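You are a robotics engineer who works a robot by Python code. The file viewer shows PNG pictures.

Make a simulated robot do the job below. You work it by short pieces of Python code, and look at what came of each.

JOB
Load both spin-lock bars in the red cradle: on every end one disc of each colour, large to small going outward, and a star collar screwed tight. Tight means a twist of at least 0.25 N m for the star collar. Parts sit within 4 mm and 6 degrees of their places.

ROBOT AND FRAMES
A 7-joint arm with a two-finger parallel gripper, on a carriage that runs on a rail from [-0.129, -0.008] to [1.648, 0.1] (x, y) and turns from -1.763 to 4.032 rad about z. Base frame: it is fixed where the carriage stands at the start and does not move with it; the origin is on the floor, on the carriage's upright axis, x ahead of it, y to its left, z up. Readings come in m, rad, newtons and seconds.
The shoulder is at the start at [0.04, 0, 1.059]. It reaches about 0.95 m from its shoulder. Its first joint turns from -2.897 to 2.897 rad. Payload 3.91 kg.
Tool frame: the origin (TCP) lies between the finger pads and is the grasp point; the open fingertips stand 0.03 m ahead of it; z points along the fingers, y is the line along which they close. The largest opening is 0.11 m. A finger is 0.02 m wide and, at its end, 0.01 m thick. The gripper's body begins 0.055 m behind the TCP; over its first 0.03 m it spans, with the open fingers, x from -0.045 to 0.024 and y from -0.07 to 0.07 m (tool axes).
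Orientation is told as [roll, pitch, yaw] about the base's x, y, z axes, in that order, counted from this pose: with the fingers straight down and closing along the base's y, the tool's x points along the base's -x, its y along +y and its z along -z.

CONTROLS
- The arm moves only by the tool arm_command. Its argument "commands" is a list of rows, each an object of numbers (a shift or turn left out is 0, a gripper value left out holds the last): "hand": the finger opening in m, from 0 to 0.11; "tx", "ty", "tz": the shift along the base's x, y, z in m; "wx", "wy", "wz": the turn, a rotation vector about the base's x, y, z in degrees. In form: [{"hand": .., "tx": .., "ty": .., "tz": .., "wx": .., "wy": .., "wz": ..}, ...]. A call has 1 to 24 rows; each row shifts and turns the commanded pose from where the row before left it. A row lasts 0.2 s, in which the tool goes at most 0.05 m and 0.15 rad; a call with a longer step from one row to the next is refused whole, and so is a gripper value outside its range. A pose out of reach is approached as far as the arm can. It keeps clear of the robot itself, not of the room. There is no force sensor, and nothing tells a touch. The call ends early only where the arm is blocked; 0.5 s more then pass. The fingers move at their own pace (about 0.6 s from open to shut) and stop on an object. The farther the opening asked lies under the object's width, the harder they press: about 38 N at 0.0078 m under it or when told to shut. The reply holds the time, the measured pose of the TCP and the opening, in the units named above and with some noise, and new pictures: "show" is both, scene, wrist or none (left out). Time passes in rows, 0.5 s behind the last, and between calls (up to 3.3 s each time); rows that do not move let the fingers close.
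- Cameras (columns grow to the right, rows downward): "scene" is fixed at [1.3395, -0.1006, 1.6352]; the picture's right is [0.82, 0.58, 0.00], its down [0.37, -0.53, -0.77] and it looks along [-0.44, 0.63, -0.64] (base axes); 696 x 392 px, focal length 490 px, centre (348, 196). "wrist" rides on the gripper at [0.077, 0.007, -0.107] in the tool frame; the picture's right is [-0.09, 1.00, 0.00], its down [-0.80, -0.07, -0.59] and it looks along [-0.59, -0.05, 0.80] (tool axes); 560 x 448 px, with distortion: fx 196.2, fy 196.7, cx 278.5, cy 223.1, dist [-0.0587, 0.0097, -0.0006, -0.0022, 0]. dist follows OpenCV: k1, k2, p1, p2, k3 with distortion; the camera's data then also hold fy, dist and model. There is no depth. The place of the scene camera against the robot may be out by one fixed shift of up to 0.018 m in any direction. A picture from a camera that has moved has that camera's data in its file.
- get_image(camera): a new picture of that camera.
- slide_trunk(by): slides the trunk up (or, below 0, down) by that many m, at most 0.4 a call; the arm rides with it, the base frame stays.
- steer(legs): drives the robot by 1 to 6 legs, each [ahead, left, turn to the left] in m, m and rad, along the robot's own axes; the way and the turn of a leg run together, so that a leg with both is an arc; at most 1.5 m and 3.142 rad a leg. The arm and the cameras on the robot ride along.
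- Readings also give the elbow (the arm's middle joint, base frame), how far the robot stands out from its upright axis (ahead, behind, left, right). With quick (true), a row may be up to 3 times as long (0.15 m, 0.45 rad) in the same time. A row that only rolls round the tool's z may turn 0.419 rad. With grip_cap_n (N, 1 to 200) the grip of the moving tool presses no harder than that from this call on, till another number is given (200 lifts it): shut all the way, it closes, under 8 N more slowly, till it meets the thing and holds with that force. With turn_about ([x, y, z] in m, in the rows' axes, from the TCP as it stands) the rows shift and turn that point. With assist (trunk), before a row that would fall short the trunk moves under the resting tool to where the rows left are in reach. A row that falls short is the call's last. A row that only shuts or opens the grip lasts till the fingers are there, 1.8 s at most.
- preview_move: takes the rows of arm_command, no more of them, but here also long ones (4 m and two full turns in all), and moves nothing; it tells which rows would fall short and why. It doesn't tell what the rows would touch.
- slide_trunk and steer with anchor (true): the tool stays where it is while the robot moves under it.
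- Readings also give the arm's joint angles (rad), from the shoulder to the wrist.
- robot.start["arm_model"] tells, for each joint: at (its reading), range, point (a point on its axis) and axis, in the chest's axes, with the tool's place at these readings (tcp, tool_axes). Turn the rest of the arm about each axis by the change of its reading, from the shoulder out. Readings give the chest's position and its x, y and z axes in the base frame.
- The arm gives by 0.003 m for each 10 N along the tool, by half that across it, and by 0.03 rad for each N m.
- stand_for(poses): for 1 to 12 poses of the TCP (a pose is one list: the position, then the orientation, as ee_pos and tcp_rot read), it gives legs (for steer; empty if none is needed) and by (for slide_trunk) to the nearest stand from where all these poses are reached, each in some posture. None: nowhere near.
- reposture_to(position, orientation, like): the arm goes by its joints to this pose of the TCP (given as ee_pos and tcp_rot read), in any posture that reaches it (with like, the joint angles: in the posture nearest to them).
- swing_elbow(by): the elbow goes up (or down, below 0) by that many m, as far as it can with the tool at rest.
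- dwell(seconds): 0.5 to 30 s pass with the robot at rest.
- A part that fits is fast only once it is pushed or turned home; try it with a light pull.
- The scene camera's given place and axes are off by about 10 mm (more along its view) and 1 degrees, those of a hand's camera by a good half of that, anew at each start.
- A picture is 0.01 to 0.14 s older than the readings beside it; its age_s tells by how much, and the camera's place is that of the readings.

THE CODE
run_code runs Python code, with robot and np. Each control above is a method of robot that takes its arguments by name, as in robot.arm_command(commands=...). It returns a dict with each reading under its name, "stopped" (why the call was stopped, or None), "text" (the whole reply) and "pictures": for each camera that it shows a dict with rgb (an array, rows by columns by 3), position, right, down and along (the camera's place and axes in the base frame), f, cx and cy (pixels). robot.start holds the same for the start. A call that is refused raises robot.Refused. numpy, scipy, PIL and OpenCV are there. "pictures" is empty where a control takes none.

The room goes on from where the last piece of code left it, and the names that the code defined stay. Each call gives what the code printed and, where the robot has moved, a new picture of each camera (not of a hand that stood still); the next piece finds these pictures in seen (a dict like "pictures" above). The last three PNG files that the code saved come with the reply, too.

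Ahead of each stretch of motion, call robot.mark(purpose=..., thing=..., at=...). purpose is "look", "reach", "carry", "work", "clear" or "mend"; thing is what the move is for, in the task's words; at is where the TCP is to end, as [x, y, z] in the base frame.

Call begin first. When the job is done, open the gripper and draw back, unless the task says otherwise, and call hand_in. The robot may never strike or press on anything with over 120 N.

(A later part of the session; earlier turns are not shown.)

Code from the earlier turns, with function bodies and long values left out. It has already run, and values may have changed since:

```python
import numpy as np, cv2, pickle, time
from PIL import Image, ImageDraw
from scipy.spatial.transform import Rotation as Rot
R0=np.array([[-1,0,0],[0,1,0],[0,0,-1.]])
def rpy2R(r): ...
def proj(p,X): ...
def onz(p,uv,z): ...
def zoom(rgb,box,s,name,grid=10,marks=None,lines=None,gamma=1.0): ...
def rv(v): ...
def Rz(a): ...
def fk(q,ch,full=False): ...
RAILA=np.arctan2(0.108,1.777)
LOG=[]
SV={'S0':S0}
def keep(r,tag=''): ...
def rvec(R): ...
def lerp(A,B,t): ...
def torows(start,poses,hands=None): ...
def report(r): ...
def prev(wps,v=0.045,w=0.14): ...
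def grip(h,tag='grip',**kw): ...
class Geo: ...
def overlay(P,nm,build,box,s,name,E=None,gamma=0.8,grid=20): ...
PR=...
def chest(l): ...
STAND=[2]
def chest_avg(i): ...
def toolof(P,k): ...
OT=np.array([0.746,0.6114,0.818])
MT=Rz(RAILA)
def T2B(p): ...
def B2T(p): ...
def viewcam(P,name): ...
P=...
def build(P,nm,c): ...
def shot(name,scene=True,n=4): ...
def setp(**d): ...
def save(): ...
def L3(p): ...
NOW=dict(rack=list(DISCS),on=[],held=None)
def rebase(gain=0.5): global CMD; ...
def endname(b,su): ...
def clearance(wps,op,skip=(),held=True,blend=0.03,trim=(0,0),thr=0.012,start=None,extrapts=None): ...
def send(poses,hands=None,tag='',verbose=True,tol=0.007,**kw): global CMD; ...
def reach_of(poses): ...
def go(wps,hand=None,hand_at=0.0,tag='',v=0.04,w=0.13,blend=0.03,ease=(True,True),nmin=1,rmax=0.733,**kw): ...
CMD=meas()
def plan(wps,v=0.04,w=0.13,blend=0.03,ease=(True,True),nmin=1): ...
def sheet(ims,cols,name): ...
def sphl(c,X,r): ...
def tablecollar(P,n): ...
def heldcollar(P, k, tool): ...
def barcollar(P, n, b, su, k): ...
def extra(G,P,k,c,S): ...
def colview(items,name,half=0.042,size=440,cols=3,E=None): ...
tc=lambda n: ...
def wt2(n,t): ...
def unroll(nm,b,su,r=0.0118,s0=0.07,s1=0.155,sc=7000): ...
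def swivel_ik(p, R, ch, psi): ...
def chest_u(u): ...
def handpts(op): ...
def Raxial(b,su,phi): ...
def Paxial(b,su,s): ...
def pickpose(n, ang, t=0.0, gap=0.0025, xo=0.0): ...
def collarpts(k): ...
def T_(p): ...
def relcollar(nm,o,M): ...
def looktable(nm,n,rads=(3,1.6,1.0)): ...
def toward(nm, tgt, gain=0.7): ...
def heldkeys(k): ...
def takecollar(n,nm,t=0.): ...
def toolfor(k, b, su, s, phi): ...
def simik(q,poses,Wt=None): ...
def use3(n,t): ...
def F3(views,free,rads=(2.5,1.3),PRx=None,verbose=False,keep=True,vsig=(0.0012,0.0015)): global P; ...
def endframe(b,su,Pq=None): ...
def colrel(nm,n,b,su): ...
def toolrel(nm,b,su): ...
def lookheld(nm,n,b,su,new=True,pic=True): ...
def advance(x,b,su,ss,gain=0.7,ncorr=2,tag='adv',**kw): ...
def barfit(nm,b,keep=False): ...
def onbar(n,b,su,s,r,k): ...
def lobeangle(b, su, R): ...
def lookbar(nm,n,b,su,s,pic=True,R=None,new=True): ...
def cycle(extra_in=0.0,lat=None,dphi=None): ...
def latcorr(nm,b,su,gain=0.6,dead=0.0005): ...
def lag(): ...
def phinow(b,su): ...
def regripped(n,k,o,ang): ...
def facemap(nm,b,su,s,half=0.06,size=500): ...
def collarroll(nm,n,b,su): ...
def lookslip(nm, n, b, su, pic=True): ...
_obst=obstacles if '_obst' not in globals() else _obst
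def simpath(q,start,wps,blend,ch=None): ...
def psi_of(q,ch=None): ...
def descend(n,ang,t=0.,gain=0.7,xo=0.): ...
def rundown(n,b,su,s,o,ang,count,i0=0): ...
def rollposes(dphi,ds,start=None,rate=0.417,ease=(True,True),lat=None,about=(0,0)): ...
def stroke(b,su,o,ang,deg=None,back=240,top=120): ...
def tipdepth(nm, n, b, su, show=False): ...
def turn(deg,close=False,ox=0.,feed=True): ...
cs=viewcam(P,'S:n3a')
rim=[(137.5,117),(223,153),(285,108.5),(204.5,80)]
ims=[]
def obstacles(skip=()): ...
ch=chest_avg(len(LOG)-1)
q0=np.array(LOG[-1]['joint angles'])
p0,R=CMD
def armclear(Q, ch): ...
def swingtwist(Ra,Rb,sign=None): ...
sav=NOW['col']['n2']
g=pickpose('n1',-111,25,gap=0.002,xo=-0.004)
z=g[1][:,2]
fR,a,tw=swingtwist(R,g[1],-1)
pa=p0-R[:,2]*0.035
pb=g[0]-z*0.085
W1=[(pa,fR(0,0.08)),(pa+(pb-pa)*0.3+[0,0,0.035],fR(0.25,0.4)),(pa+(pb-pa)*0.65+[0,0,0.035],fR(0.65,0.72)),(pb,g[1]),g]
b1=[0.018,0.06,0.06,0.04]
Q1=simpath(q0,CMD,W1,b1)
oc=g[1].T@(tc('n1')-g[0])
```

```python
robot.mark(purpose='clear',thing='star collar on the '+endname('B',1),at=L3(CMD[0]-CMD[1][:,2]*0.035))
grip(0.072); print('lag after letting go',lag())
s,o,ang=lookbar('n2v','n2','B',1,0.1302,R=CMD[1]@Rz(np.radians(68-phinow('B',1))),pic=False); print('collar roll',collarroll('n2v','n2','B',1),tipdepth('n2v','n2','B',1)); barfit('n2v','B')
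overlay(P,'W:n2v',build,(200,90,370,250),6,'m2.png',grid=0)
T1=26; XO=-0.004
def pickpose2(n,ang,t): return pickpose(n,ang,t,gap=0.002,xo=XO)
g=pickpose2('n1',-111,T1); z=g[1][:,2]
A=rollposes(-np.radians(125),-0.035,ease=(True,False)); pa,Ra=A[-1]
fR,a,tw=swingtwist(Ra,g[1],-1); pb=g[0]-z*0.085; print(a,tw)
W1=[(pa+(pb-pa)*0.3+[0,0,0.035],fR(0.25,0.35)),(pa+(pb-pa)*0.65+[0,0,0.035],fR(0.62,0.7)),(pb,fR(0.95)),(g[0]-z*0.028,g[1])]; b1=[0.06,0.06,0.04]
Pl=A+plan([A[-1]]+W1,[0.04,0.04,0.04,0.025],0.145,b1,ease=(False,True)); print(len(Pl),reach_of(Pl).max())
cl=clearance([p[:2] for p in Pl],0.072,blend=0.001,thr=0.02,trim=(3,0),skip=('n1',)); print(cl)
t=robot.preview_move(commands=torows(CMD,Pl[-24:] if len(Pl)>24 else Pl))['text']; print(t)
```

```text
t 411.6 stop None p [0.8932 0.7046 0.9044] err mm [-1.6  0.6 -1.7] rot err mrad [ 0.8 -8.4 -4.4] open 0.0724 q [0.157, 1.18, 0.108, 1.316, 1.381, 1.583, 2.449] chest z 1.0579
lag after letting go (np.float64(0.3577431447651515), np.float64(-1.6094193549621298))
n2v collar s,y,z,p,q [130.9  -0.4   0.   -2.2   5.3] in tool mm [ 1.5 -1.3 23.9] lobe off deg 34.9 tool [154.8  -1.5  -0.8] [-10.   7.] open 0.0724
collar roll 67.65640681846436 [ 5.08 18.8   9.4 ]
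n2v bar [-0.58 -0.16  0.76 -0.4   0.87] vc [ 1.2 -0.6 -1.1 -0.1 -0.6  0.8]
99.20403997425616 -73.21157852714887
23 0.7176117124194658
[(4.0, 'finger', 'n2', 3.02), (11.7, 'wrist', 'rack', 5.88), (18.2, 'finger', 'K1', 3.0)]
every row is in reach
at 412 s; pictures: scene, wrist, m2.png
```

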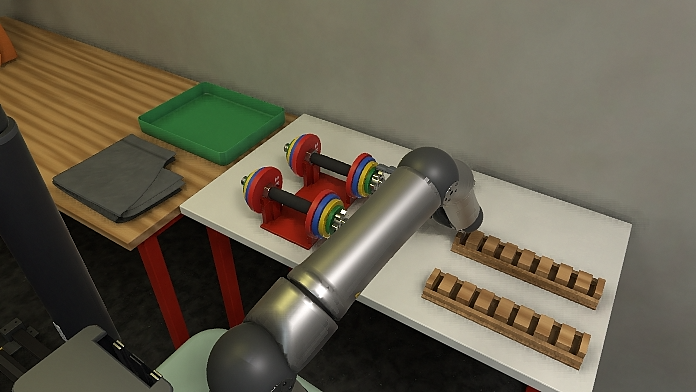

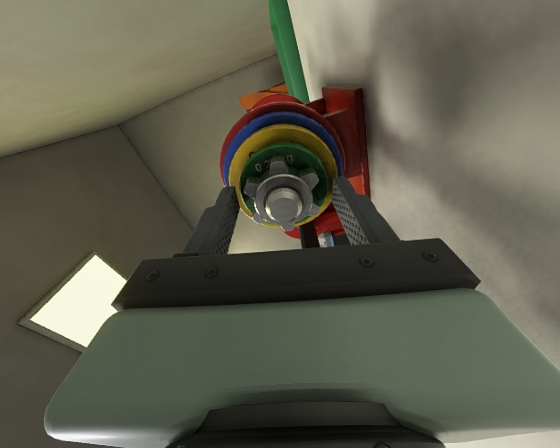

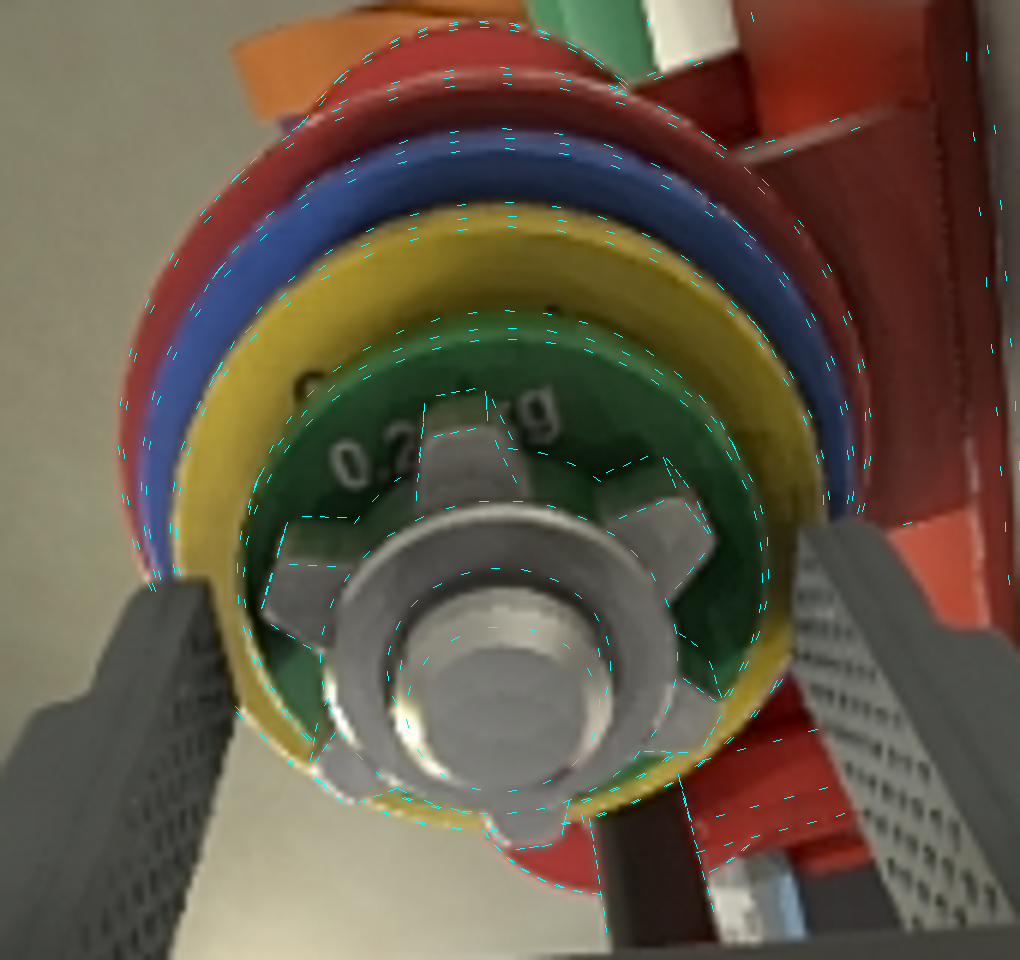

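```python
robot.mark(purpose='reach',thing='star collar',at=L3(g[0]))
send(Pl,None,'n1a')
shot('n1a',scene=True); E=looktable('n1a','n1'); save()
```

```text
Traceback (most recent call last):
  File "code129", line 2, in <module>
    send(Pl,None,'n1a')
    ~~~~^^^^^^^^^^^^^^^
  File "code48", line 7, in send
    r=robot.arm_command(commands=rows,**kw); CMD=(ps[-1][0].copy(),ps[-1][1].copy()); keep(r,tag); LOG[-1]['cmd']=CMD
Refused: row 1 steps farther than a row can; nothing moved
at 412 s; pictures: scene, wrist
```

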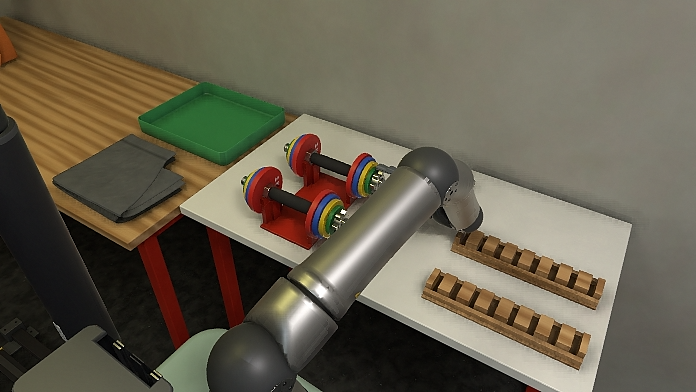

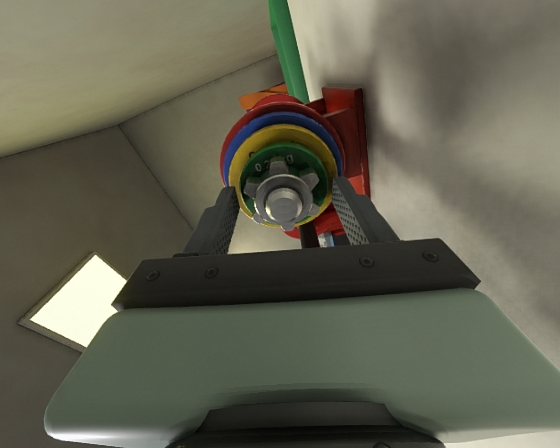

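```python
send(Pl,None,'n1a',quick=True)
shot('n1a',scene=True); E=looktable('n1a','n1'); save()
```

```text
t 416.8 stop None p [1.0084 0.9069 0.8756] err mm [-0.9  2.8 -1. ] rot err mrad [-1.4  2.7  0.4] open 0.0724 q [-0.262, 1.276, -0.555, 0.707, 0.435, 0.819, 0.279] chest z 1.0603
W:n1a 274 med 0.23 [ 0.6  0.6 -0.4  0.2 -0.  -0.2]
n1u 288.11±0.21; n1v 294.73±0.15; n1a 669.02±5.11
moved [ 0.2 -0.1 -2.7]
in tool frame mm [ 6.1 -1.7 51.4]
at 417 s; pictures: scene, wrist, m.png
```

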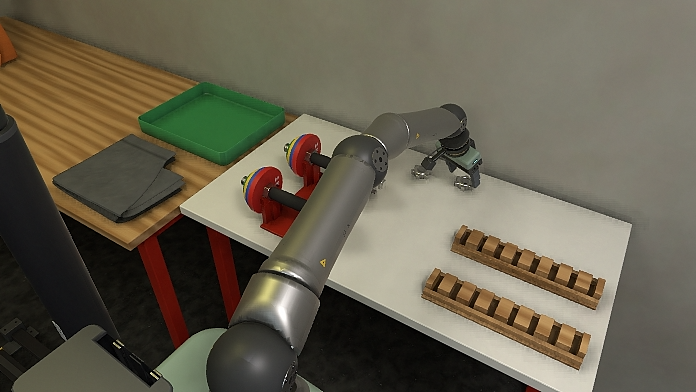

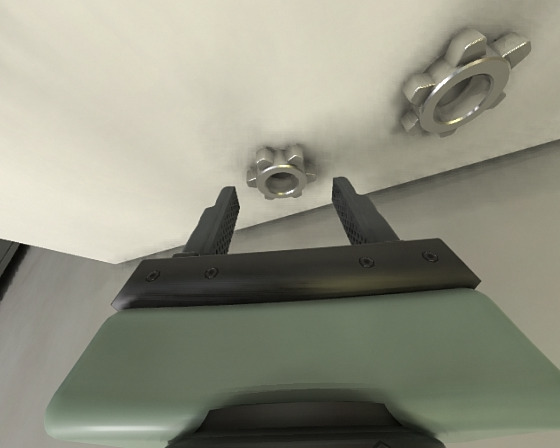

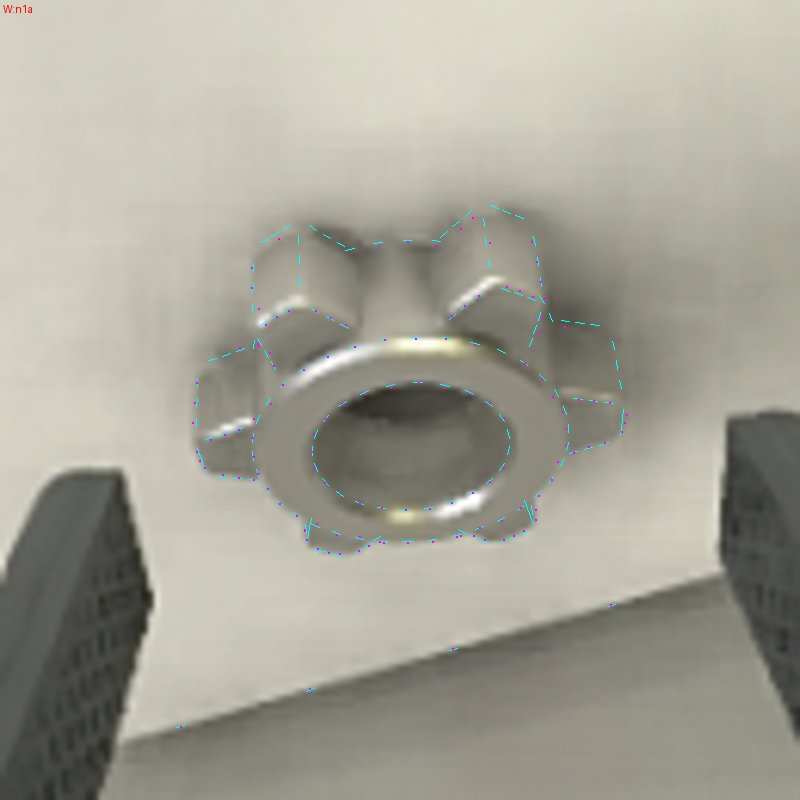

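```python
def descend2(n,ang,t,gain=0.7):
    g=pickpose2(n,ang,t); c=toward(n+'a',g,gain)
    go([(c[0]-g[1][:,2]*0.012,c[1]),c],tag=n+'b',v=[0.012,0.006],blend=0.005,nmin=4,rmax=0.737)
    shot(n+'b',scene=False); E=looktable(n+'b',n); p,R=toolof(P,n+'b'); print('lowest finger corner over table mm',min(T_(p+R@np.array([0.01,s*0.04,0.03]))[2] for s in(-1,1))); return E
E=descend2('n1',-111,T1)
```

```text
t 418.0 stop None p [1.0117 0.9146 0.852 ] err mm [-1.8  1.4 -0.5] rot err mrad [-2.1  5.   3.7] open 0.0724 q [-0.234, 1.347, -0.552, 0.616, 0.433, 0.829, 0.3] chest z 1.0603
W:n1b 238 med 0.32 [ 0.1  0.2 -1.1  0.1 -0.  -0.1]
n1u 288.15±0.22; n1v 294.74±0.16; n1a 674.51±5.78
moved [0.  0.  5.5]
in tool frame mm [ 2.5 -1.3 26.1]
lowest finger corner over table mm 1.4
at 418 s; pictures: scene, wrist, m.png
```

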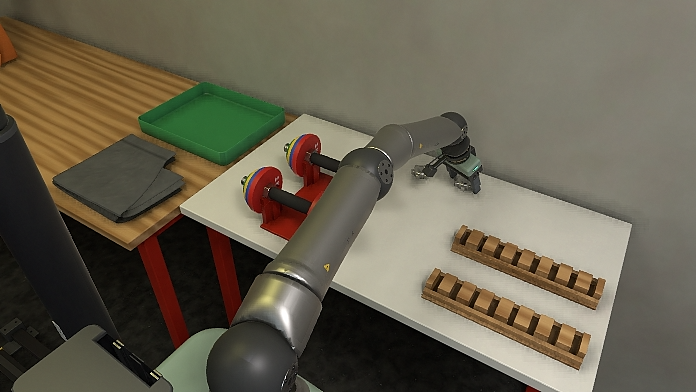

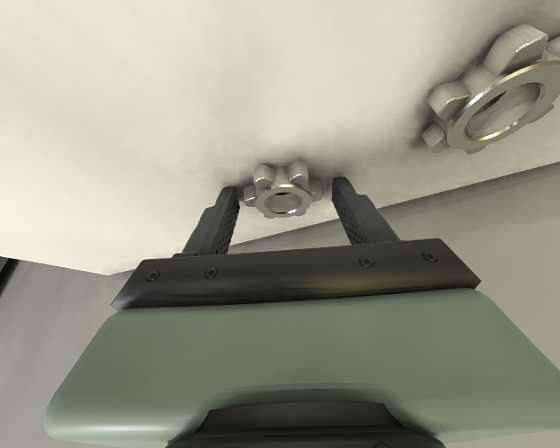

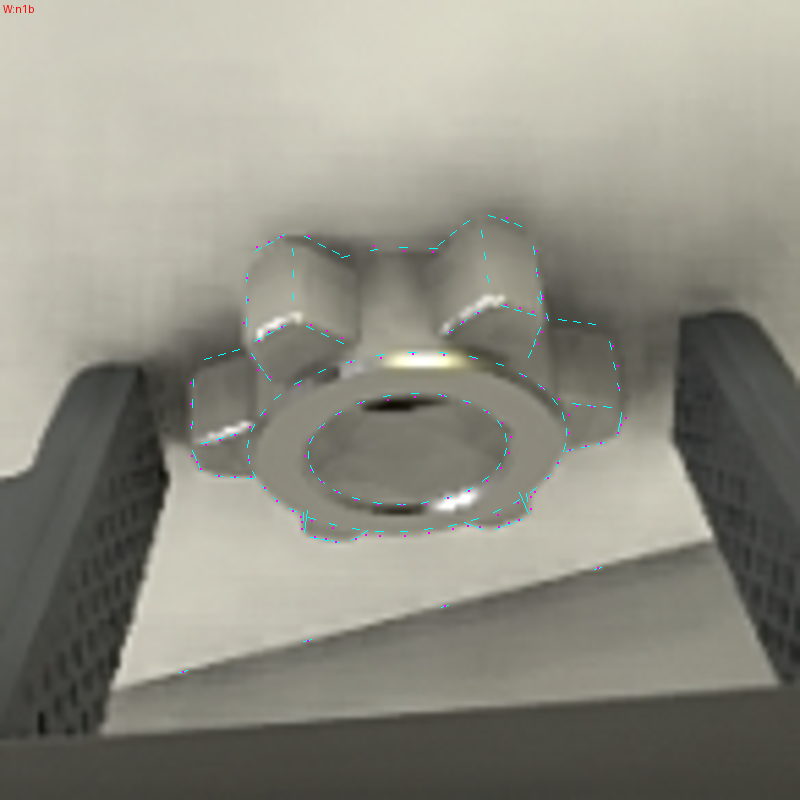

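```python
takecollar('n1','n1b',T1); k='hn1'
assert 0.0565<LOG[-1]['opening']<0.0585
rebase(0.5)
def shoulder_u():
    h=chest_avg(len(LOG)-1); return np.ravel(B2T(h[:3]+0.04*np.array([np.cos(h[3]),np.sin(h[3]),0])))[0]
def plan_left(k,b,us,ph,sign,fr=0.7):
    du=us-shoulder_u(); pre=toolfor(k,b,-1,0.165,np.radians(ph)); p0,R=CMD
    fR,a,tw=swingtwist(R,pre[1],sign); print('swing',a,'twist',tw,'du',du)
    pc=pre[0]-MT[:,0]*0.035; pc[2]=OT[2]+0.225; pcb=pc-MT[:,0]*du
    W1=[(p0-R[:,2]*0.02+[0,0,0.05],R),(p0+(pcb-p0)*0.55+[0,0,0.04],fR(fr*0.45)),(pcb,fR(fr))]; b1=[0.035,0.07]
    W2=[(pre[0]-MT[:,0]*0.03+[0,0,0.055],fR(0.5*(1+fr)+0.05)),(pre[0]-MT[:,0]*0.017+[0,0,0.008],pre[1]),pre]; b2=[0.04,0.012]
    ch=chest_avg(len(LOG)-1); Q1=simpath(np.array(LOG[-1]['joint angles']),CMD,W1,b1); chL=chest_u(us); Q2=simpath(Q1[-1],(pc,fR(fr)),W2,b2,chL)
    print('q',Q1[-1].round(2),'psi %.2f'%psi_of(Q1[-1]),Q2[-1].round(2),'psi %.2f'%psi_of(Q2[-1],chL),'elbow',armclear(Q1,ch),armclear(Q2,chL),'reach',reach_of(plan([CMD]+W1,0.02,0.1,b1)).max())
    X=collarpts(k)
    print(clearance(W1,0.057,blend=b1,thr=0.03,trim=(0.4,0),extrapts=X)); print(clearance([(pc,fR(fr))],0.057,start=W1[-1],thr=0.06,extrapts=X)[:3]); print(clearance(W2,0.057,start=(pc,fR(fr)),blend=b2,thr=0.03,extrapts=X))
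    S=[toolfor(k,b,-1,0.154,np.radians(a)) for a in np.linspace(ph,ph+120,9)]; Q3=simpath(Q2[-1],pre,S,0.001,chL); print('stroke end',Q3[-1].round(2),'psi %.2f'%psi_of(Q3[-1],chL),'max q6',Q3[:,5].max().round(2))
    S2=[(Paxial(b,-1,0.177),Raxial(b,-1,np.radians(ph+120-60))),(Paxial(b,-1,0.177),Raxial(b,-1,np.radians(ph+120-120)))]+[(Paxial(b,-1,0.177),Raxial(b,-1,np.radians(a))) for a in (-80,-120)]; Q4=simpath(Q3[-1],S[-1],S2,0.001,chL); print('coaxial start',Q4[-1].round(2),'psi %.2f'%psi_of(Q4[-1],chL))
    S3=[(Paxial(b,-1,0.177),Raxial(b,-1,np.radians(a))) for a in (-60,0,60,120)]; Q5=simpath(Q4[-1],S2[-1],S3,0.001,chL); print('coaxial end',Q5[-1].round(2),'psi %.2f'%psi_of(Q5[-1],chL),armclear(Q5,chL))
    return du,W1,b1,W2,b2
du,W1,b1,W2,b2=plan_left(k,'B',-0.32,-50,-1)
```

```text
t 418.6 stop None p [1.0121 0.9145 0.852 ] err mm [-1.4  1.2 -0.5] rot err mrad [-2.6  4.2  3.4] open 0.0573 q [-0.234, 1.346, -0.552, 0.618, 0.431, 0.829, 0.3] chest z 1.0602
W:n1c 236 med 0.30 [ 0.2 -0.  -0.8  0.  -0.   0. ]
hn10 3.03±0.25; hn11 0.02±0.08; hn12 25.18±0.40; hn1x 2.77±4.41; hn1t 457.40±4.39; hn1r 4.18±4.85
swing 75.112984908926 twist -163.6175502526516 du -0.5896800622258074
q [-0.51  0.92 -0.66  1.2  -0.44  1.31 -1.27] psi -0.52 [-0.36  1.31 -0.54  0.93 -0.62  1.56 -1.94] psi -0.53 elbow 301.0 313.1 reach 0.7261554353816019
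[]
[(41.1, 'part', 'K2', 0.54), (43.2, 'part', 'K5', 0.77), (48.0, 'part', 'K4', 0.85)]
[(18.9, 'part', 'barB', 2.99), (19.5, 'finger', 'barB', 2.99)]
stroke end [-0.95  1.57 -1.26  1.75 -0.4   0.31  0.2 ] psi -1.36 max q6 1.55
coaxial start [-0.5   1.29 -0.59  1.31 -1.01  1.29 -2.86] psi -0.59
coaxial end [-0.79  1.7  -1.33  1.31 -0.11  1.    0.84] psi -1.45 185.6
at 419 s; pictures: scene, wrist, m.png
```

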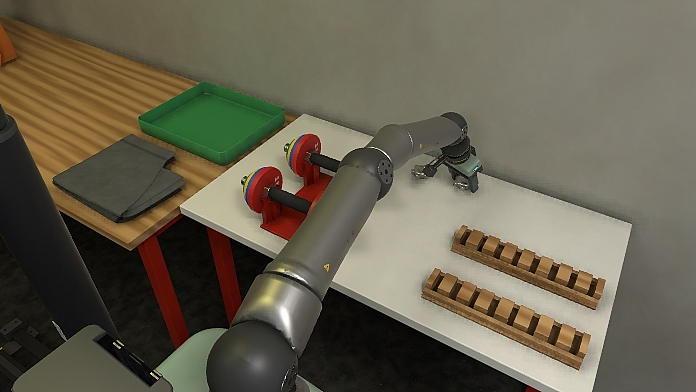

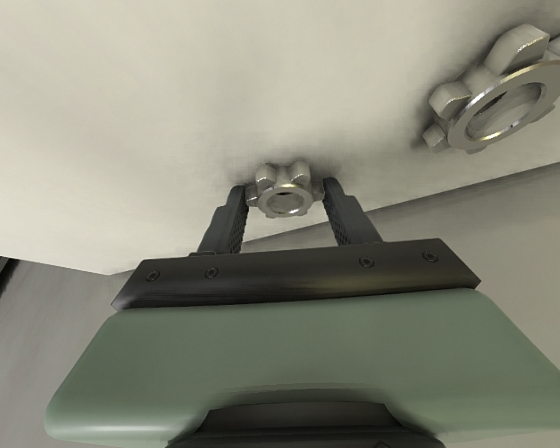

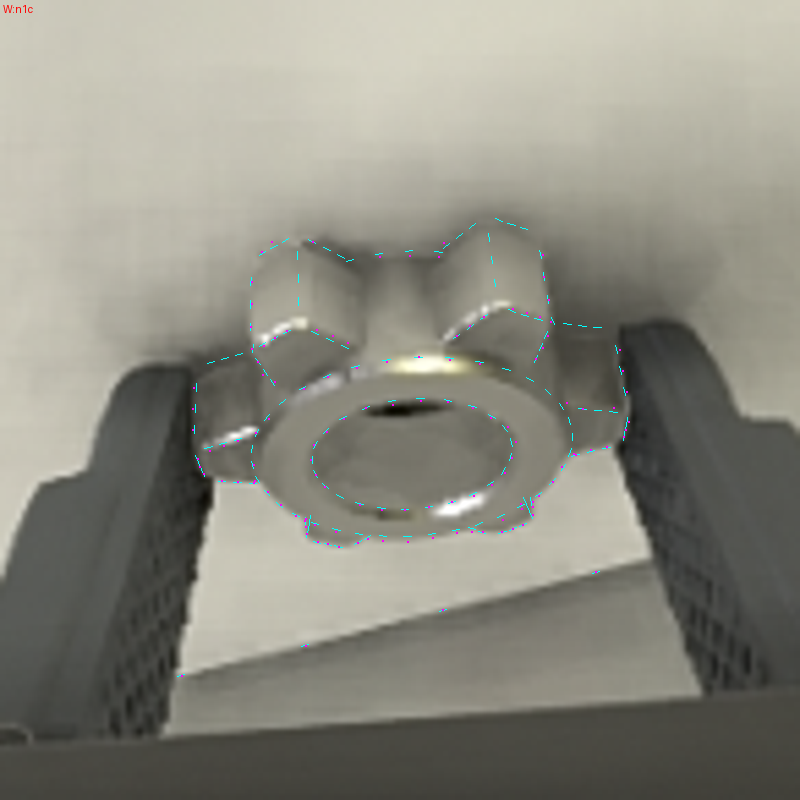

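```python
def R2rpy(R): return Rot.from_matrix(R@R0.T).as_euler('xyz')
print(R2rpy(rpy2R(LOG[-1]['tcp_rot'])),LOG[-1]['tcp_rot'])
def plan_left2(k,b,us,ph,sign,psi,fr=0.8,turn1=120):
    du=us-shoulder_u(); pre=toolfor(k,b,-1,0.165,np.radians(ph)); p0,R=CMD
    fR,a,tw=swingtwist(R,pre[1],sign); print('swing %.0f twist %.0f du %.3f'%(a,tw,du))
    pc=pre[0]-MT[:,0]*0.035; pc[2]=OT[2]+0.225; pcb=pc-MT[:,0]*du
    W1=[(p0-R[:,2]*0.02+[0,0,0.04],R),(p0-R[:,2]*0.05+[0,0,0.075]-MT[:,1]*0.015,fR(0.08))]; b1=[0.03]
    W2=[(pre[0]-MT[:,0]*0.03+[0,0,0.055],fR(0.5*(1+fr)+0.03)),(pre[0]-MT[:,0]*0.017+[0,0,0.008],pre[1]),pre]; b2=[0.04,0.012]
    ch=chest_avg(len(LOG)-1); Q1=simpath(np.array(LOG[-1]['joint angles']),CMD,W1,b1); qc,_=swivel_ik(pcb,fR(fr),ch,psi)
    J=[fk(Q1[-1]+(qc-Q1[-1])*t,ch) for t in np.linspace(0,1,9)]; print('joint path',[T_(j[0]).round() for j in J[::2]])
    chL=chest_u(us); Q2=simpath(qc,(pc,fR(fr)),W2,b2,chL)
    print('q lift',Q1[-1].round(2),'carry',qc.round(2),'pre',Q2[-1].round(2),'psi %.2f'%psi_of(Q2[-1],chL),'reach',reach_of(plan([CMD]+W1,0.02,0.1,b1)).max())
    X=collarpts(k)
    print(clearance(W1,0.057,blend=b1,thr=0.03,trim=(0.7,0),extrapts=X),clearance(J[1:],0.057,start=J[0],blend=0.001,thr=0.07,extrapts=X)[:3]); print(clearance([(pc,fR(fr))],0.057,start=J[-1],thr=0.06,extrapts=X)[:3]); print(clearance(W2,0.057,start=(pc,fR(fr)),blend=b2,thr=0.03,extrapts=X))
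    S=[toolfor(k,b,-1,0.154,np.radians(a)) for a in np.linspace(ph,ph+turn1,9)]; Q3=simpath(Q2[-1],pre,S,0.001,chL); print('stroke end',Q3[-1].round(2),'psi %.2f'%psi_of(Q3[-1],chL),'max q6',Q3[:,5].max().round(2),clearance(S[1:],0.057,start=S[0],blend=0.001,thr=0.03,skip=('bar'+b,))[:3])
    S2=[(Paxial(b,-1,0.177),Raxial(b,-1,np.radians(a))) for a in np.linspace(ph+turn1-60,-120,4)]; Q4=simpath(Q3[-1],S[-1],S2,0.001,chL); print('coaxial start',Q4[-1].round(2),'psi %.2f'%psi_of(Q4[-1],chL))
    S3=[(Paxial(b,-1,0.177),Raxial(b,-1,np.radians(a))) for a in (-60,0,60,120)]; Q5=simpath(Q4[-1],S2[-1],S3,0.001,chL); print('coaxial end',Q5[-1].round(2),'psi %.2f'%psi_of(Q5[-1],chL),armclear(Q5,chL),clearance(S3,0.067,start=S2[-1],blend=0.001,thr=0.03,skip=('bar'+b,))[:4])
    return du,W1,b1,(pcb,fR(fr)),qc,W2,b2
for psi in (0.0,0.15): out=plan_left2(k,'B',-0.38,-45,-1,psi,turn1=105); print()
```

```text
[ 0.002 -0.452  1.256] [0.002, -0.452, 1.256]
swing 73 twist -159 du -0.650
joint path [array([277., 250., 154.]), array([328., 198., 144.]), array([370., 150., 153.]), array([403., 113., 181.]), array([426.,  92., 225.])]
q lift [-0.34  1.1  -0.61  0.81  0.31  0.95  0.12] carry [-0.08  0.87 -0.    1.17 -0.99  1.51 -1.29] pre [-0.06  1.22 -0.03  0.99 -1.1   1.62 -1.72] psi -0.03 reach 0.7260687621721005
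[] [(64.7, 'part', 'rack', 3.1), (69.3, 'finger', 'rack', 3.1)]
[(44.3, 'part', 'K5', 0.85), (45.0, 'part', 'K2', 0.54), (49.6, 'part', 'K4', 0.85)]
[(18.7, 'part', 'barB', 2.99), (19.6, 'finger', 'barB', 2.99)]
stroke end [-0.24  0.96 -0.3   1.74 -1.73  0.98  0.67] psi -0.25 max q6 1.61 [(23.9, 'finger', 'K7', 2.0)]
coaxial start [-0.17  1.19 -0.18  1.33 -1.43  1.47 -2.75] psi -0.17
coaxial end [-0.31  1.23 -0.41  1.33 -1.25  1.33  1.41] psi -0.40 337.6 [(9.6, 'cam', 'lefttable', 4.0), (11.7, 'wrist', 'tray', 2.01), (17.3, 'body', 'table', 3.85), (17.8, 'cam', 'tray', 4.0)]

swing 73 twist -159 du -0.650
joint path [array([277., 250., 154.]), array([331., 193., 136.]), array([373., 142., 143.]), array([405., 108., 174.]), array([426.,  92., 225.])]
q lift [-0.34  1.1  -0.61  0.81  0.31  0.95  0.12] carry [ 0.03  0.87  0.19  1.17 -1.12  1.59 -1.25] pre [ 0.02  1.22  0.13  0.99 -1.23  1.69 -1.69] psi 0.12 reach 0.7260687621721005
[] [(55.0, 'part', 'rack', 3.17), (59.6, 'finger', 'rack', 3.1)]
[(44.3, 'part', 'K5', 0.85), (45.0, 'part', 'K2', 0.54), (49.6, 'part', 'K4', 0.85)]
[(18.7, 'part', 'barB', 2.99), (19.6, 'finger', 'barB', 2.99)]
stroke end [-0.04  0.93 -0.02  1.74 -1.85  1.16  0.62] psi -0.02 max q6 1.68 [(23.9, 'finger', 'K7', 2.0)]
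coaxial start [-0.09  1.18 -0.05  1.33 -1.53  1.54 -2.74] psi -0.05
coaxial end [-0.13  1.18 -0.11  1.33 -1.48  1.5   1.45] psi -0.11 351.2 [(9.6, 'cam', 'lefttable', 4.0), (11.7, 'wrist', 'tray', 2.01), (17.3, 'body', 'table', 3.85), (17.8, 'cam', 'tray', 4.0)]
at 419 s; pictures: none, as the robot has not moved
```

```python
du,W1,b1,carry,qc,W2,b2=out
robot.mark(purpose='carry',thing='star collar to the '+endname('B',-1),at=L3(toolfor(k,'B',-1,0.153,np.radians(-45))[0]))
go(W1,tag='lift',v=[0.025,0.035],blend=b1,rmax=0.737)
def repost(pose,q,tag='repost'):
    global CMD
    r=robot.reposture_to(position=L3(pose[0]),orientation=L3(R2rpy(pose[1])),like=L3(q)); keep(r,tag); CMD=(pose[0].copy(),pose[1].copy()); LOG[-1]['cmd']=CMD; report(r); print(r['text'][:300]); assert not r['stopped']; return r
repost(carry,qc)
x,ax=lookheld('n1t','n1','B',-1)
```

```text
t 420.3 stop None p [1.0056 0.8801 0.9709] err mm [-1.3  2.1 -1.4] rot err mrad [ 2.2  4.7 -2.3] open 0.0573 q [-0.332, 1.105, -0.592, 0.799, 0.298, 0.951, 0.136] chest z 1.0602
t 423.3 stop None p [1.1658 0.7294 1.0422] err mm [ 0.3  0.8 -0.8] rot err mrad [-1.4  3.5  1.4] open 0.0573 q [0.009, 0.873, 0.161, 1.173, -1.093, 1.573, -1.255] chest z 1.0602
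t: 423.3
ee_pos: [1.1663, 0.729, 1.0423]
tcp_rot: [0.37, 0.987, -2.851]
opening: 0.0573
joint angles: [0.009, 0.873, 0.161, 1.173, -1.093, 1.573, -1.255]
elbow: [1.0407, 0.4193, 1.2757]
trunk travel left (down, up): [-0.505, 0.085]
robot x, y, heading: [1.0468, 0.0618, 1.578]
stands out: [0.747, 0.2
n1t collar s,v,z mm [-448.2    2.6  128.8] axis mrad [97. 95.] in hand [  3.1   0.1  25.2   1.7 457.4   6.7] vc [-0.6  0.   0.4  0.   0.3  0.1] open 0.0573
at 423 s; pictures: scene, wrist, m.png
```

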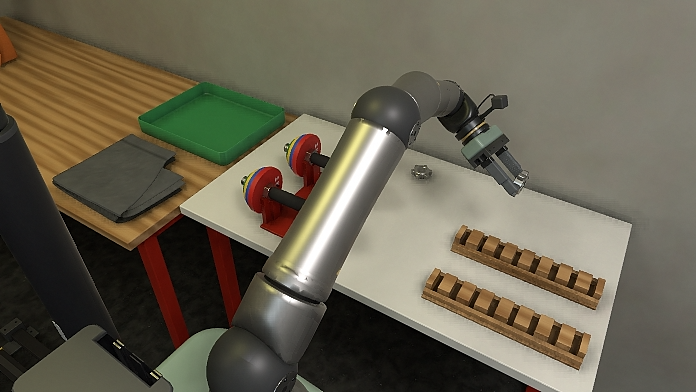

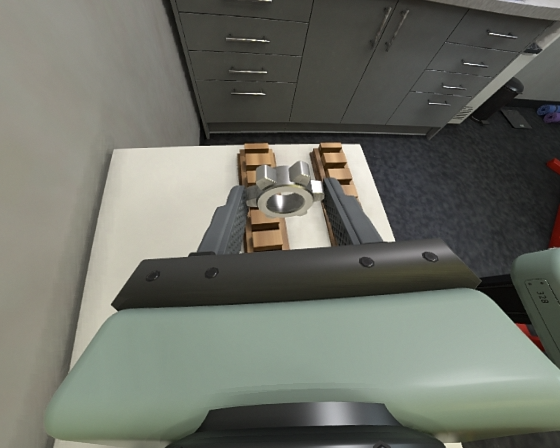

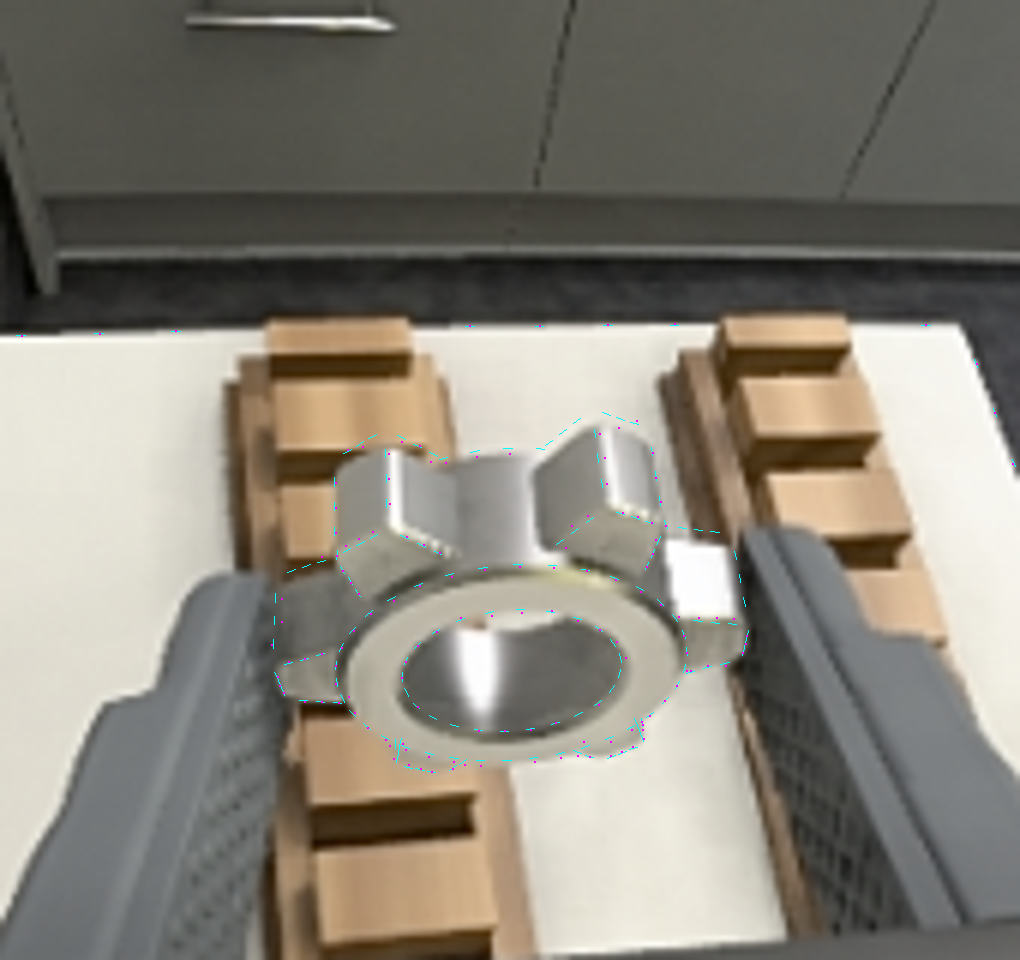

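```python
for i in sorted(set([0,1,2]+list(STAND))):
    l=LOG[i]; print(i,l.get('tag'),l.get('robot x, y, heading'),l.get('stands out'),np.round(l['chest position'],3))
print(LOG[-1]['stands out'], robot.start.get('stands out'))
zoom(SV['S0']['rgb'],(0,0,696,392),1.8,'m.png',grid=0,gamma=0.6)
zoom(SV['B2']['rgb'],(0,0,696,392),1.8,'m2.png',grid=0,gamma=0.6)
```

```text
0 start [-0.0006, -0.0026, 0.0] [1.865, 0.345, 0.287, 0.209] [ 0.001 -0.     1.058]
1 steer1 [0.7455, 0.0418, -0.029] [1.123, 1.09, 0.288, 0.214] [0.744 0.045 1.059]
2 steer2 [0.7439, 0.0439, 1.583] [0.527, 0.209, 1.088, 1.121] [0.744 0.045 1.059]
23 steer [1.0444, 0.0605, 1.577] [0.622, 0.209, 1.392, 0.817] [1.047 0.064 1.059]
[0.747, 0.209, 1.393, 0.817] [1.865, 0.345, 0.287, 0.209]
at 423 s; pictures: m.png, m2.png
```

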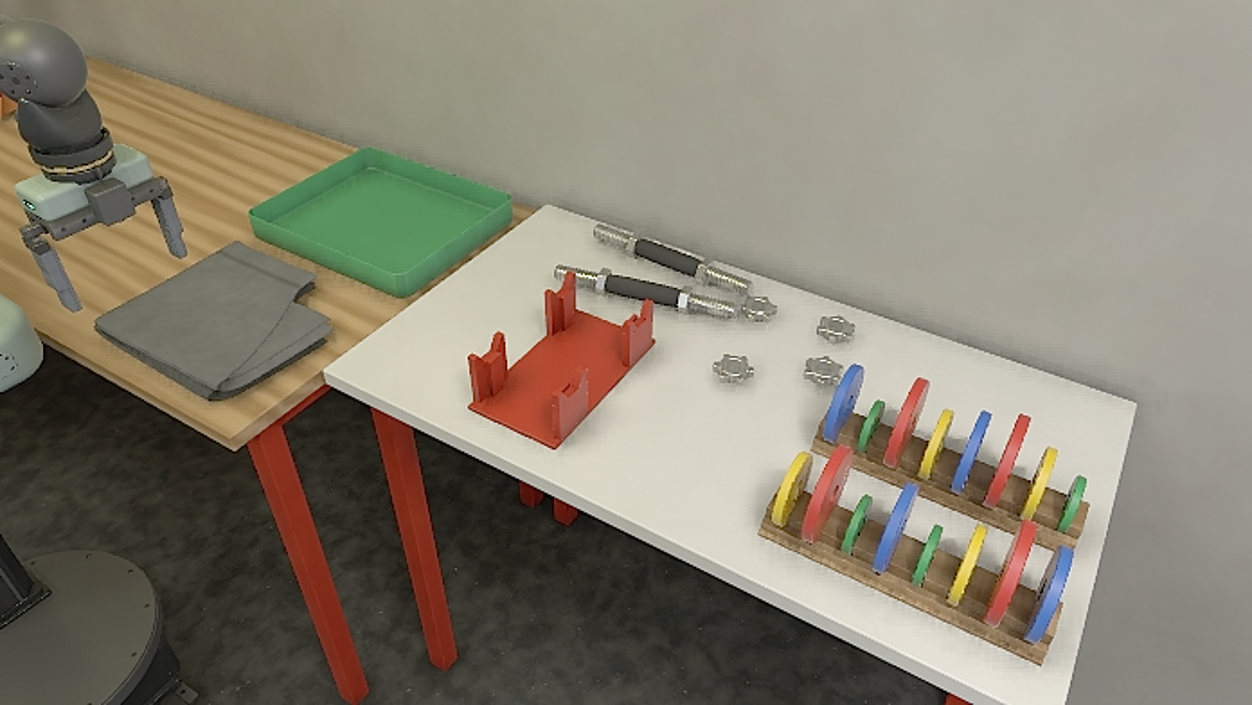

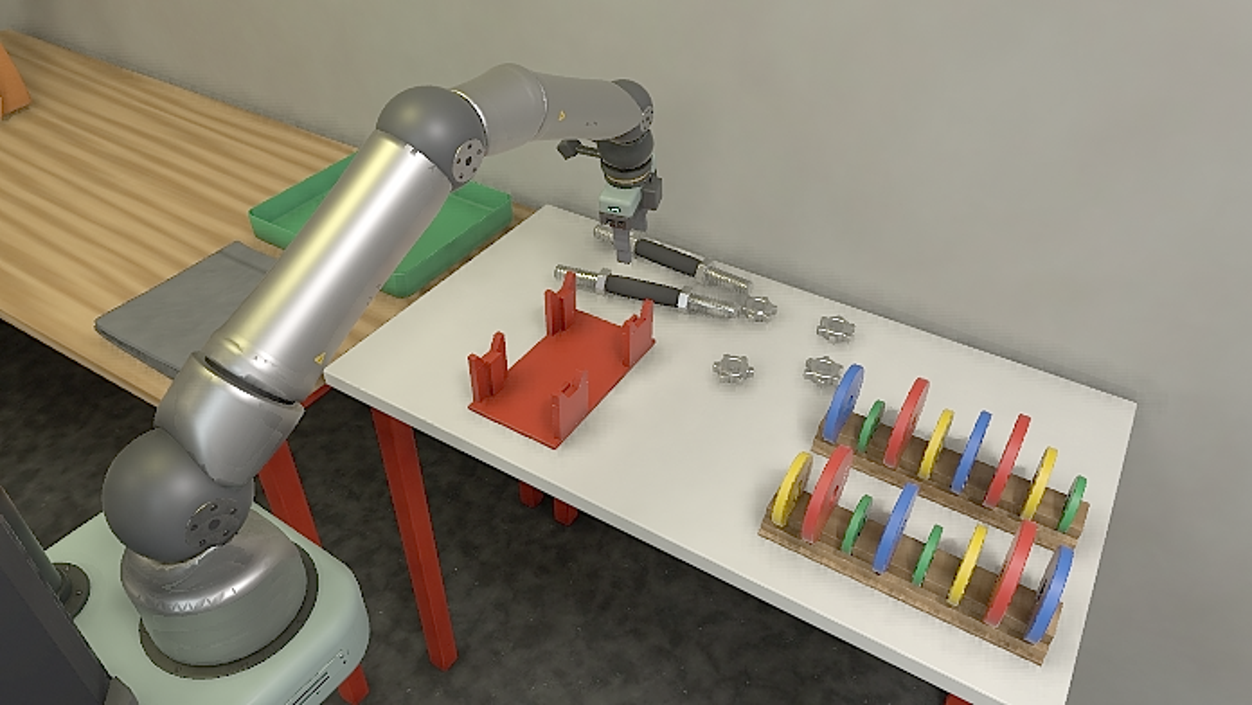

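```python
cs=viewcam(P,'S:B2')
for z in (0.899,0.87,0.84): print('chest front',z,[T_(x) for x in onz(cs,np.array([(352,572),(366,612),(370,640)])/1.8,z)])
for z in (0.798,0.785): print('wood edge',z,[T_(x) for x in onz(cs,np.array([(232,440),(40,330)])/1.8,z)])
print('leg foot',[T_(x) for x in onz(cs,np.array([(355,702)])/1.8,0)], 'axis',T_(np.array(LOG[-1]['chest position'])))
```

```text
chest front 0.899 [array([  42.5, -438.2,   81. ]), array([  87.7, -464.9,   81. ]), array([ 112.6, -485.2,   81. ])]
chest front 0.87 [array([  22.6, -425.6,   52. ]), array([  69.6, -453.4,   52. ]), array([  95.5, -474.5,   52. ])]
chest front 0.84 [array([   2. , -412.6,   22. ]), array([  50.8, -441.4,   22. ]), array([  77.7, -463.4,   22. ])]
wood edge 0.798 [array([-313.6, -325.7,  -20. ]), array([-748.7, -323.7,  -20. ])]
wood edge 0.785 [array([-326.9, -319. ,  -33. ]), array([-768.8, -317. ,  -33. ])]
leg foot [array([-347.7, -268.6, -818. ])] axis [ 266.8 -564.7  242.2]
at 423 s; pictures: none, as the robot has not moved
```

```python
def drive(du):
    global CMD
    h=chest_avg(len(LOG)-1); r=robot.steer(legs=[[du*np.cos(RAILA-h[3]),du*np.sin(RAILA-h[3]),0.]]); keep(r,'steer'); STAND.append(len(LOG)-1)
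    h2=np.array(chest(LOG[-1])); dR=Rz(h2[3]-h[3]); CMD=(h2[:3]+dR@(CMD[0]-h[:3]),dR@CMD[1]); report(r); print('stand',h2,'u',shoulder_u()); assert not r['stopped'],r['text']
drive(du)
shot('n1u',scene=True)
x,ax=lookheld('n1u','n1','B',-1,new=False,pic=False)
overlay(P,'W:n1u',build,(100,0,460,270),3,'m.png',grid=0)
```

```text
t 427.0 stop None p [0.5055 0.6876 1.0429] err mm [-0.   0.2 -0.5] rot err mrad [-0.5  4.5  1.1] open 0.0573 q [0.009, 0.873, 0.159, 1.173, -1.093, 1.573, -1.255] chest z 1.06
stand [0.3831 0.0237 1.06   1.5715] u -0.3954855909383287
n1u collar s,v,z mm [213.8  -0.2 127.3] axis mrad [103. 100.] in hand [  3.1   0.1  25.3   3.2 453.    8.6] vc [-1.1 -0.4 -1.5  1.2 -0.4  0.3] open 0.0573
at 427 s; pictures: scene, wrist, m.png
```

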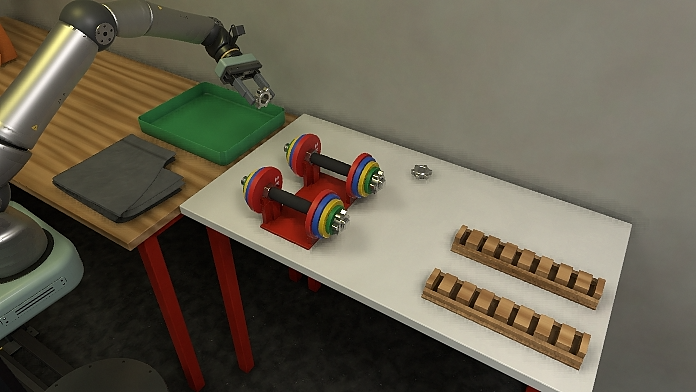

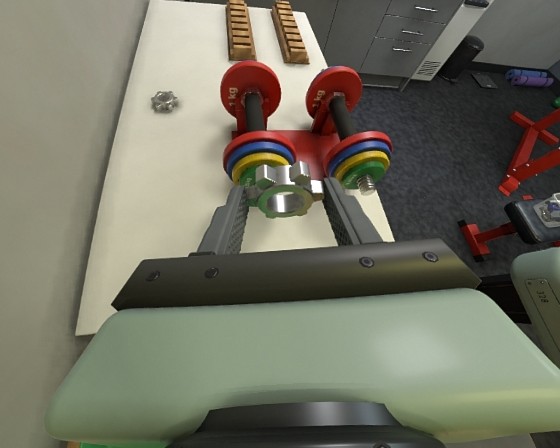

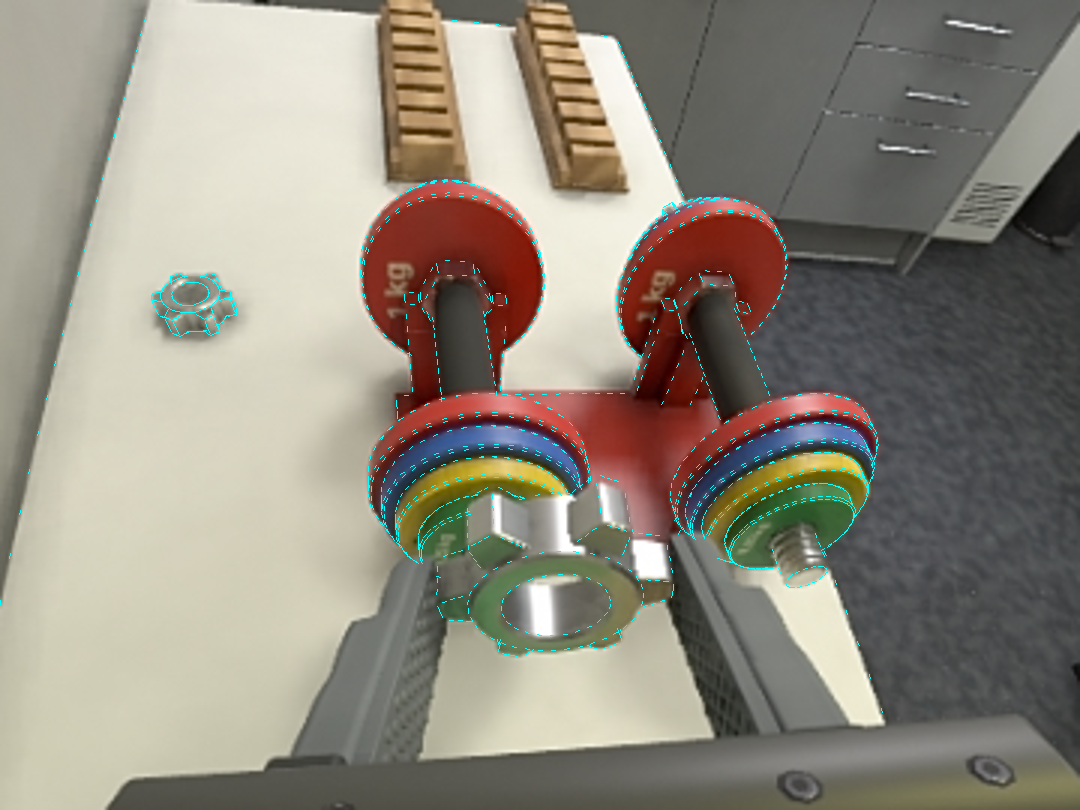

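```python
def approach_left(k,b,ph,tag,bias=np.array([0.0005,0,0.0015])):
    rebase(0.5); pre=toolfor(k,b,-1,0.164,np.radians(ph)); pre=(pre[0]+bias,pre[1])
    W2=[(pre[0]-MT[:,0]*0.03+[0,0,0.055],lerp(CMD,pre,0.65)[1]),(pre[0]-MT[:,0]*0.017+[0,0,0.008],pre[1]),pre]; b2=[0.04,0.012]
    cl=clearance(W2,0.057,blend=b2,thr=0.03,extrapts=collarpts(k)); print(cl); assert not cl or cl[0][0]>12
    go(W2,tag=tag,v=[0.03,0.022,0.007],blend=b2)
approach_left('hn1','B',-45,'n1d')
x,ax=lookheld('n1d','n1','B',-1)
```

```text
[(16.7, 'part', 'barB', 2.99), (18.2, 'finger', 'barB', 2.99)]
t 429.5 stop None p [0.5535 0.6918 0.9108] err mm [ 0.2  0.5 -0. ] rot err mrad [ 2.4 -0.8 -2.9] open 0.0573 q [0.01, 1.216, 0.073, 0.991, -1.203, 1.649, -1.705] chest z 1.06
n1d collar s,v,z mm [164.4   0.4   0.6] axis mrad [ 5. -8.] in hand [  3.   -0.   25.3  -1.  456.6   5.5] vc [-1.1 -0.1 -0.7  6.1 -1.4 -1.8] open 0.0573
at 429 s; pictures: scene, wrist, m.png
```

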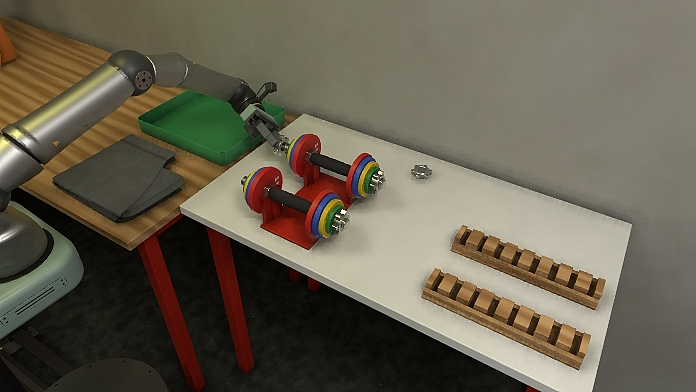

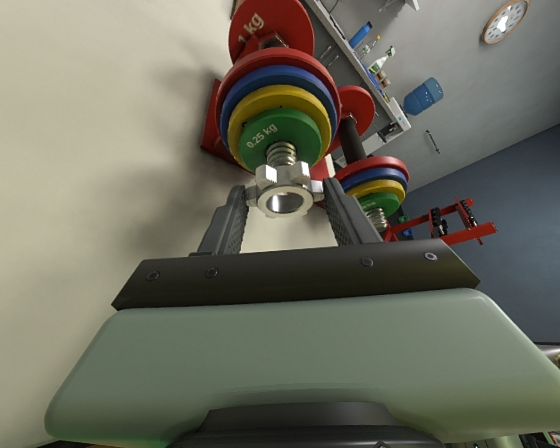

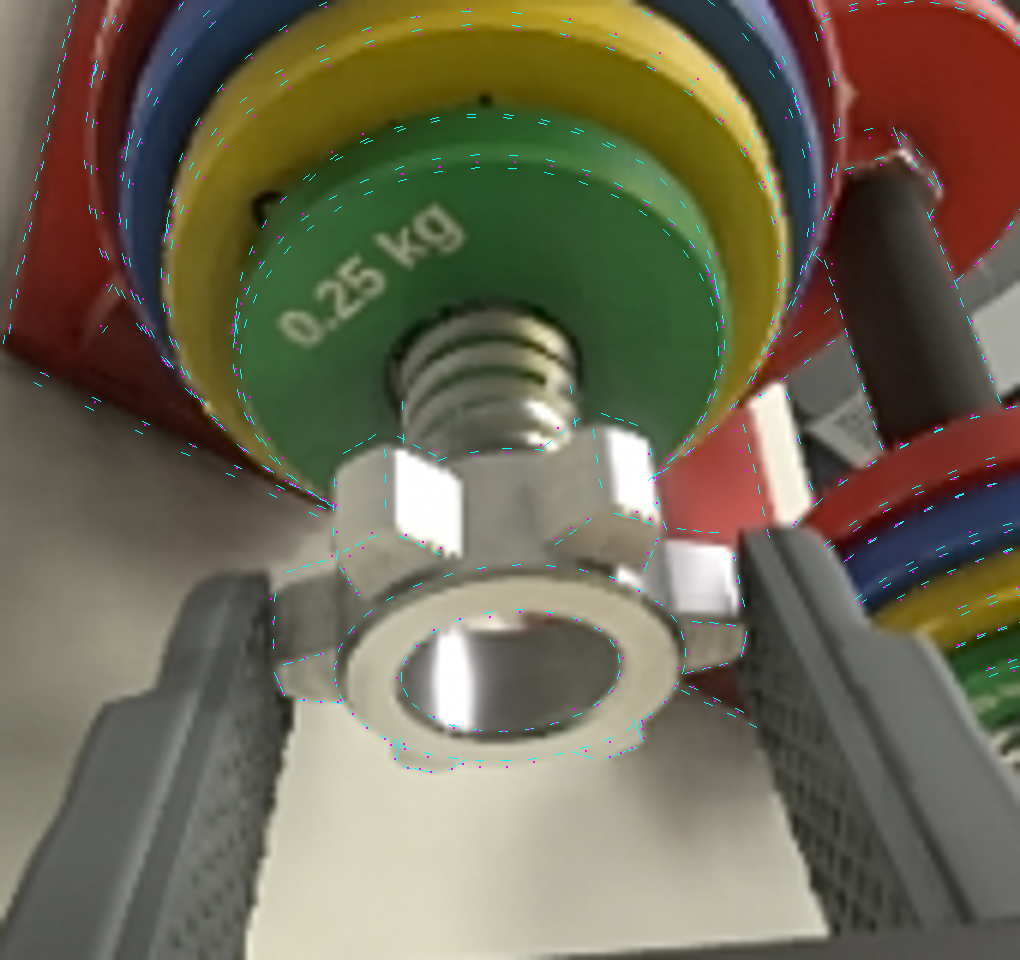

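```python
def refit_end(views,b,su,extra_keys=(),PRx=None):
    PRx=dict(PRx or PR); ds=[d for d,bb in NOW['on'] if bb==b and P[d+'w']*su>0]; ks=[]
    for d in ds:
        for j,sg in (('w',0.001),('wv',0.00015),('wz',0.0002),('wp',0.008),('wa',0.008)): ks.append(d+j); PRx[d+j]=(P[d+j] if j=='w' else (-0.00095 if j=='wz' else 0.),sg)
    for j,sg in zip('uvzap',(0.001,0.0004,0.0003,0.003,0.002)): ks.append('s'+b+j); PRx['s'+b+j]=(P['s'+b+j],sg)
    _,E=F3(['W:'+v for v in views],ks+list(extra_keys),PRx=PRx,rads=(2.5,1.6,1.1))
    print({d:np.round([P[d+j]*1e3 for j in ('w','wv','wz','wp','wa')],1) for d in ds},'bar',np.round([P['s'+b+j]*1e3 for j in 'uvzap'],2)); return E
E=refit_end(['n1u','n1d'],'B',-1)
x,ax=lookheld('n1d','n1','B',-1,new=False)
```

```text
{'K5': array([-81.4,  -0.1,  -0.9,  -4.1,   2.3]), 'K4': array([-94.3,   0.1,  -0.8,  -2.3,   7.2]), 'K6': array([-106.2,   -0. ,   -1.1,   -9.9,    5.5]), 'K7': array([-116.9,    0. ,   -0.9,   -5.3,   -1.5])} bar [ 0.42  0.36 -0.03 -0.19  2.05]
n1d collar s,v,z mm [164.    0.   -0.6] axis mrad [ 5. -7.] in hand [  3.   -0.   25.3  -1.  457.3   4.8] vc [-1.  -0.4 -1.8  0.1  1.7 -0.8] open 0.0573
at 429 s; pictures: m.png
```

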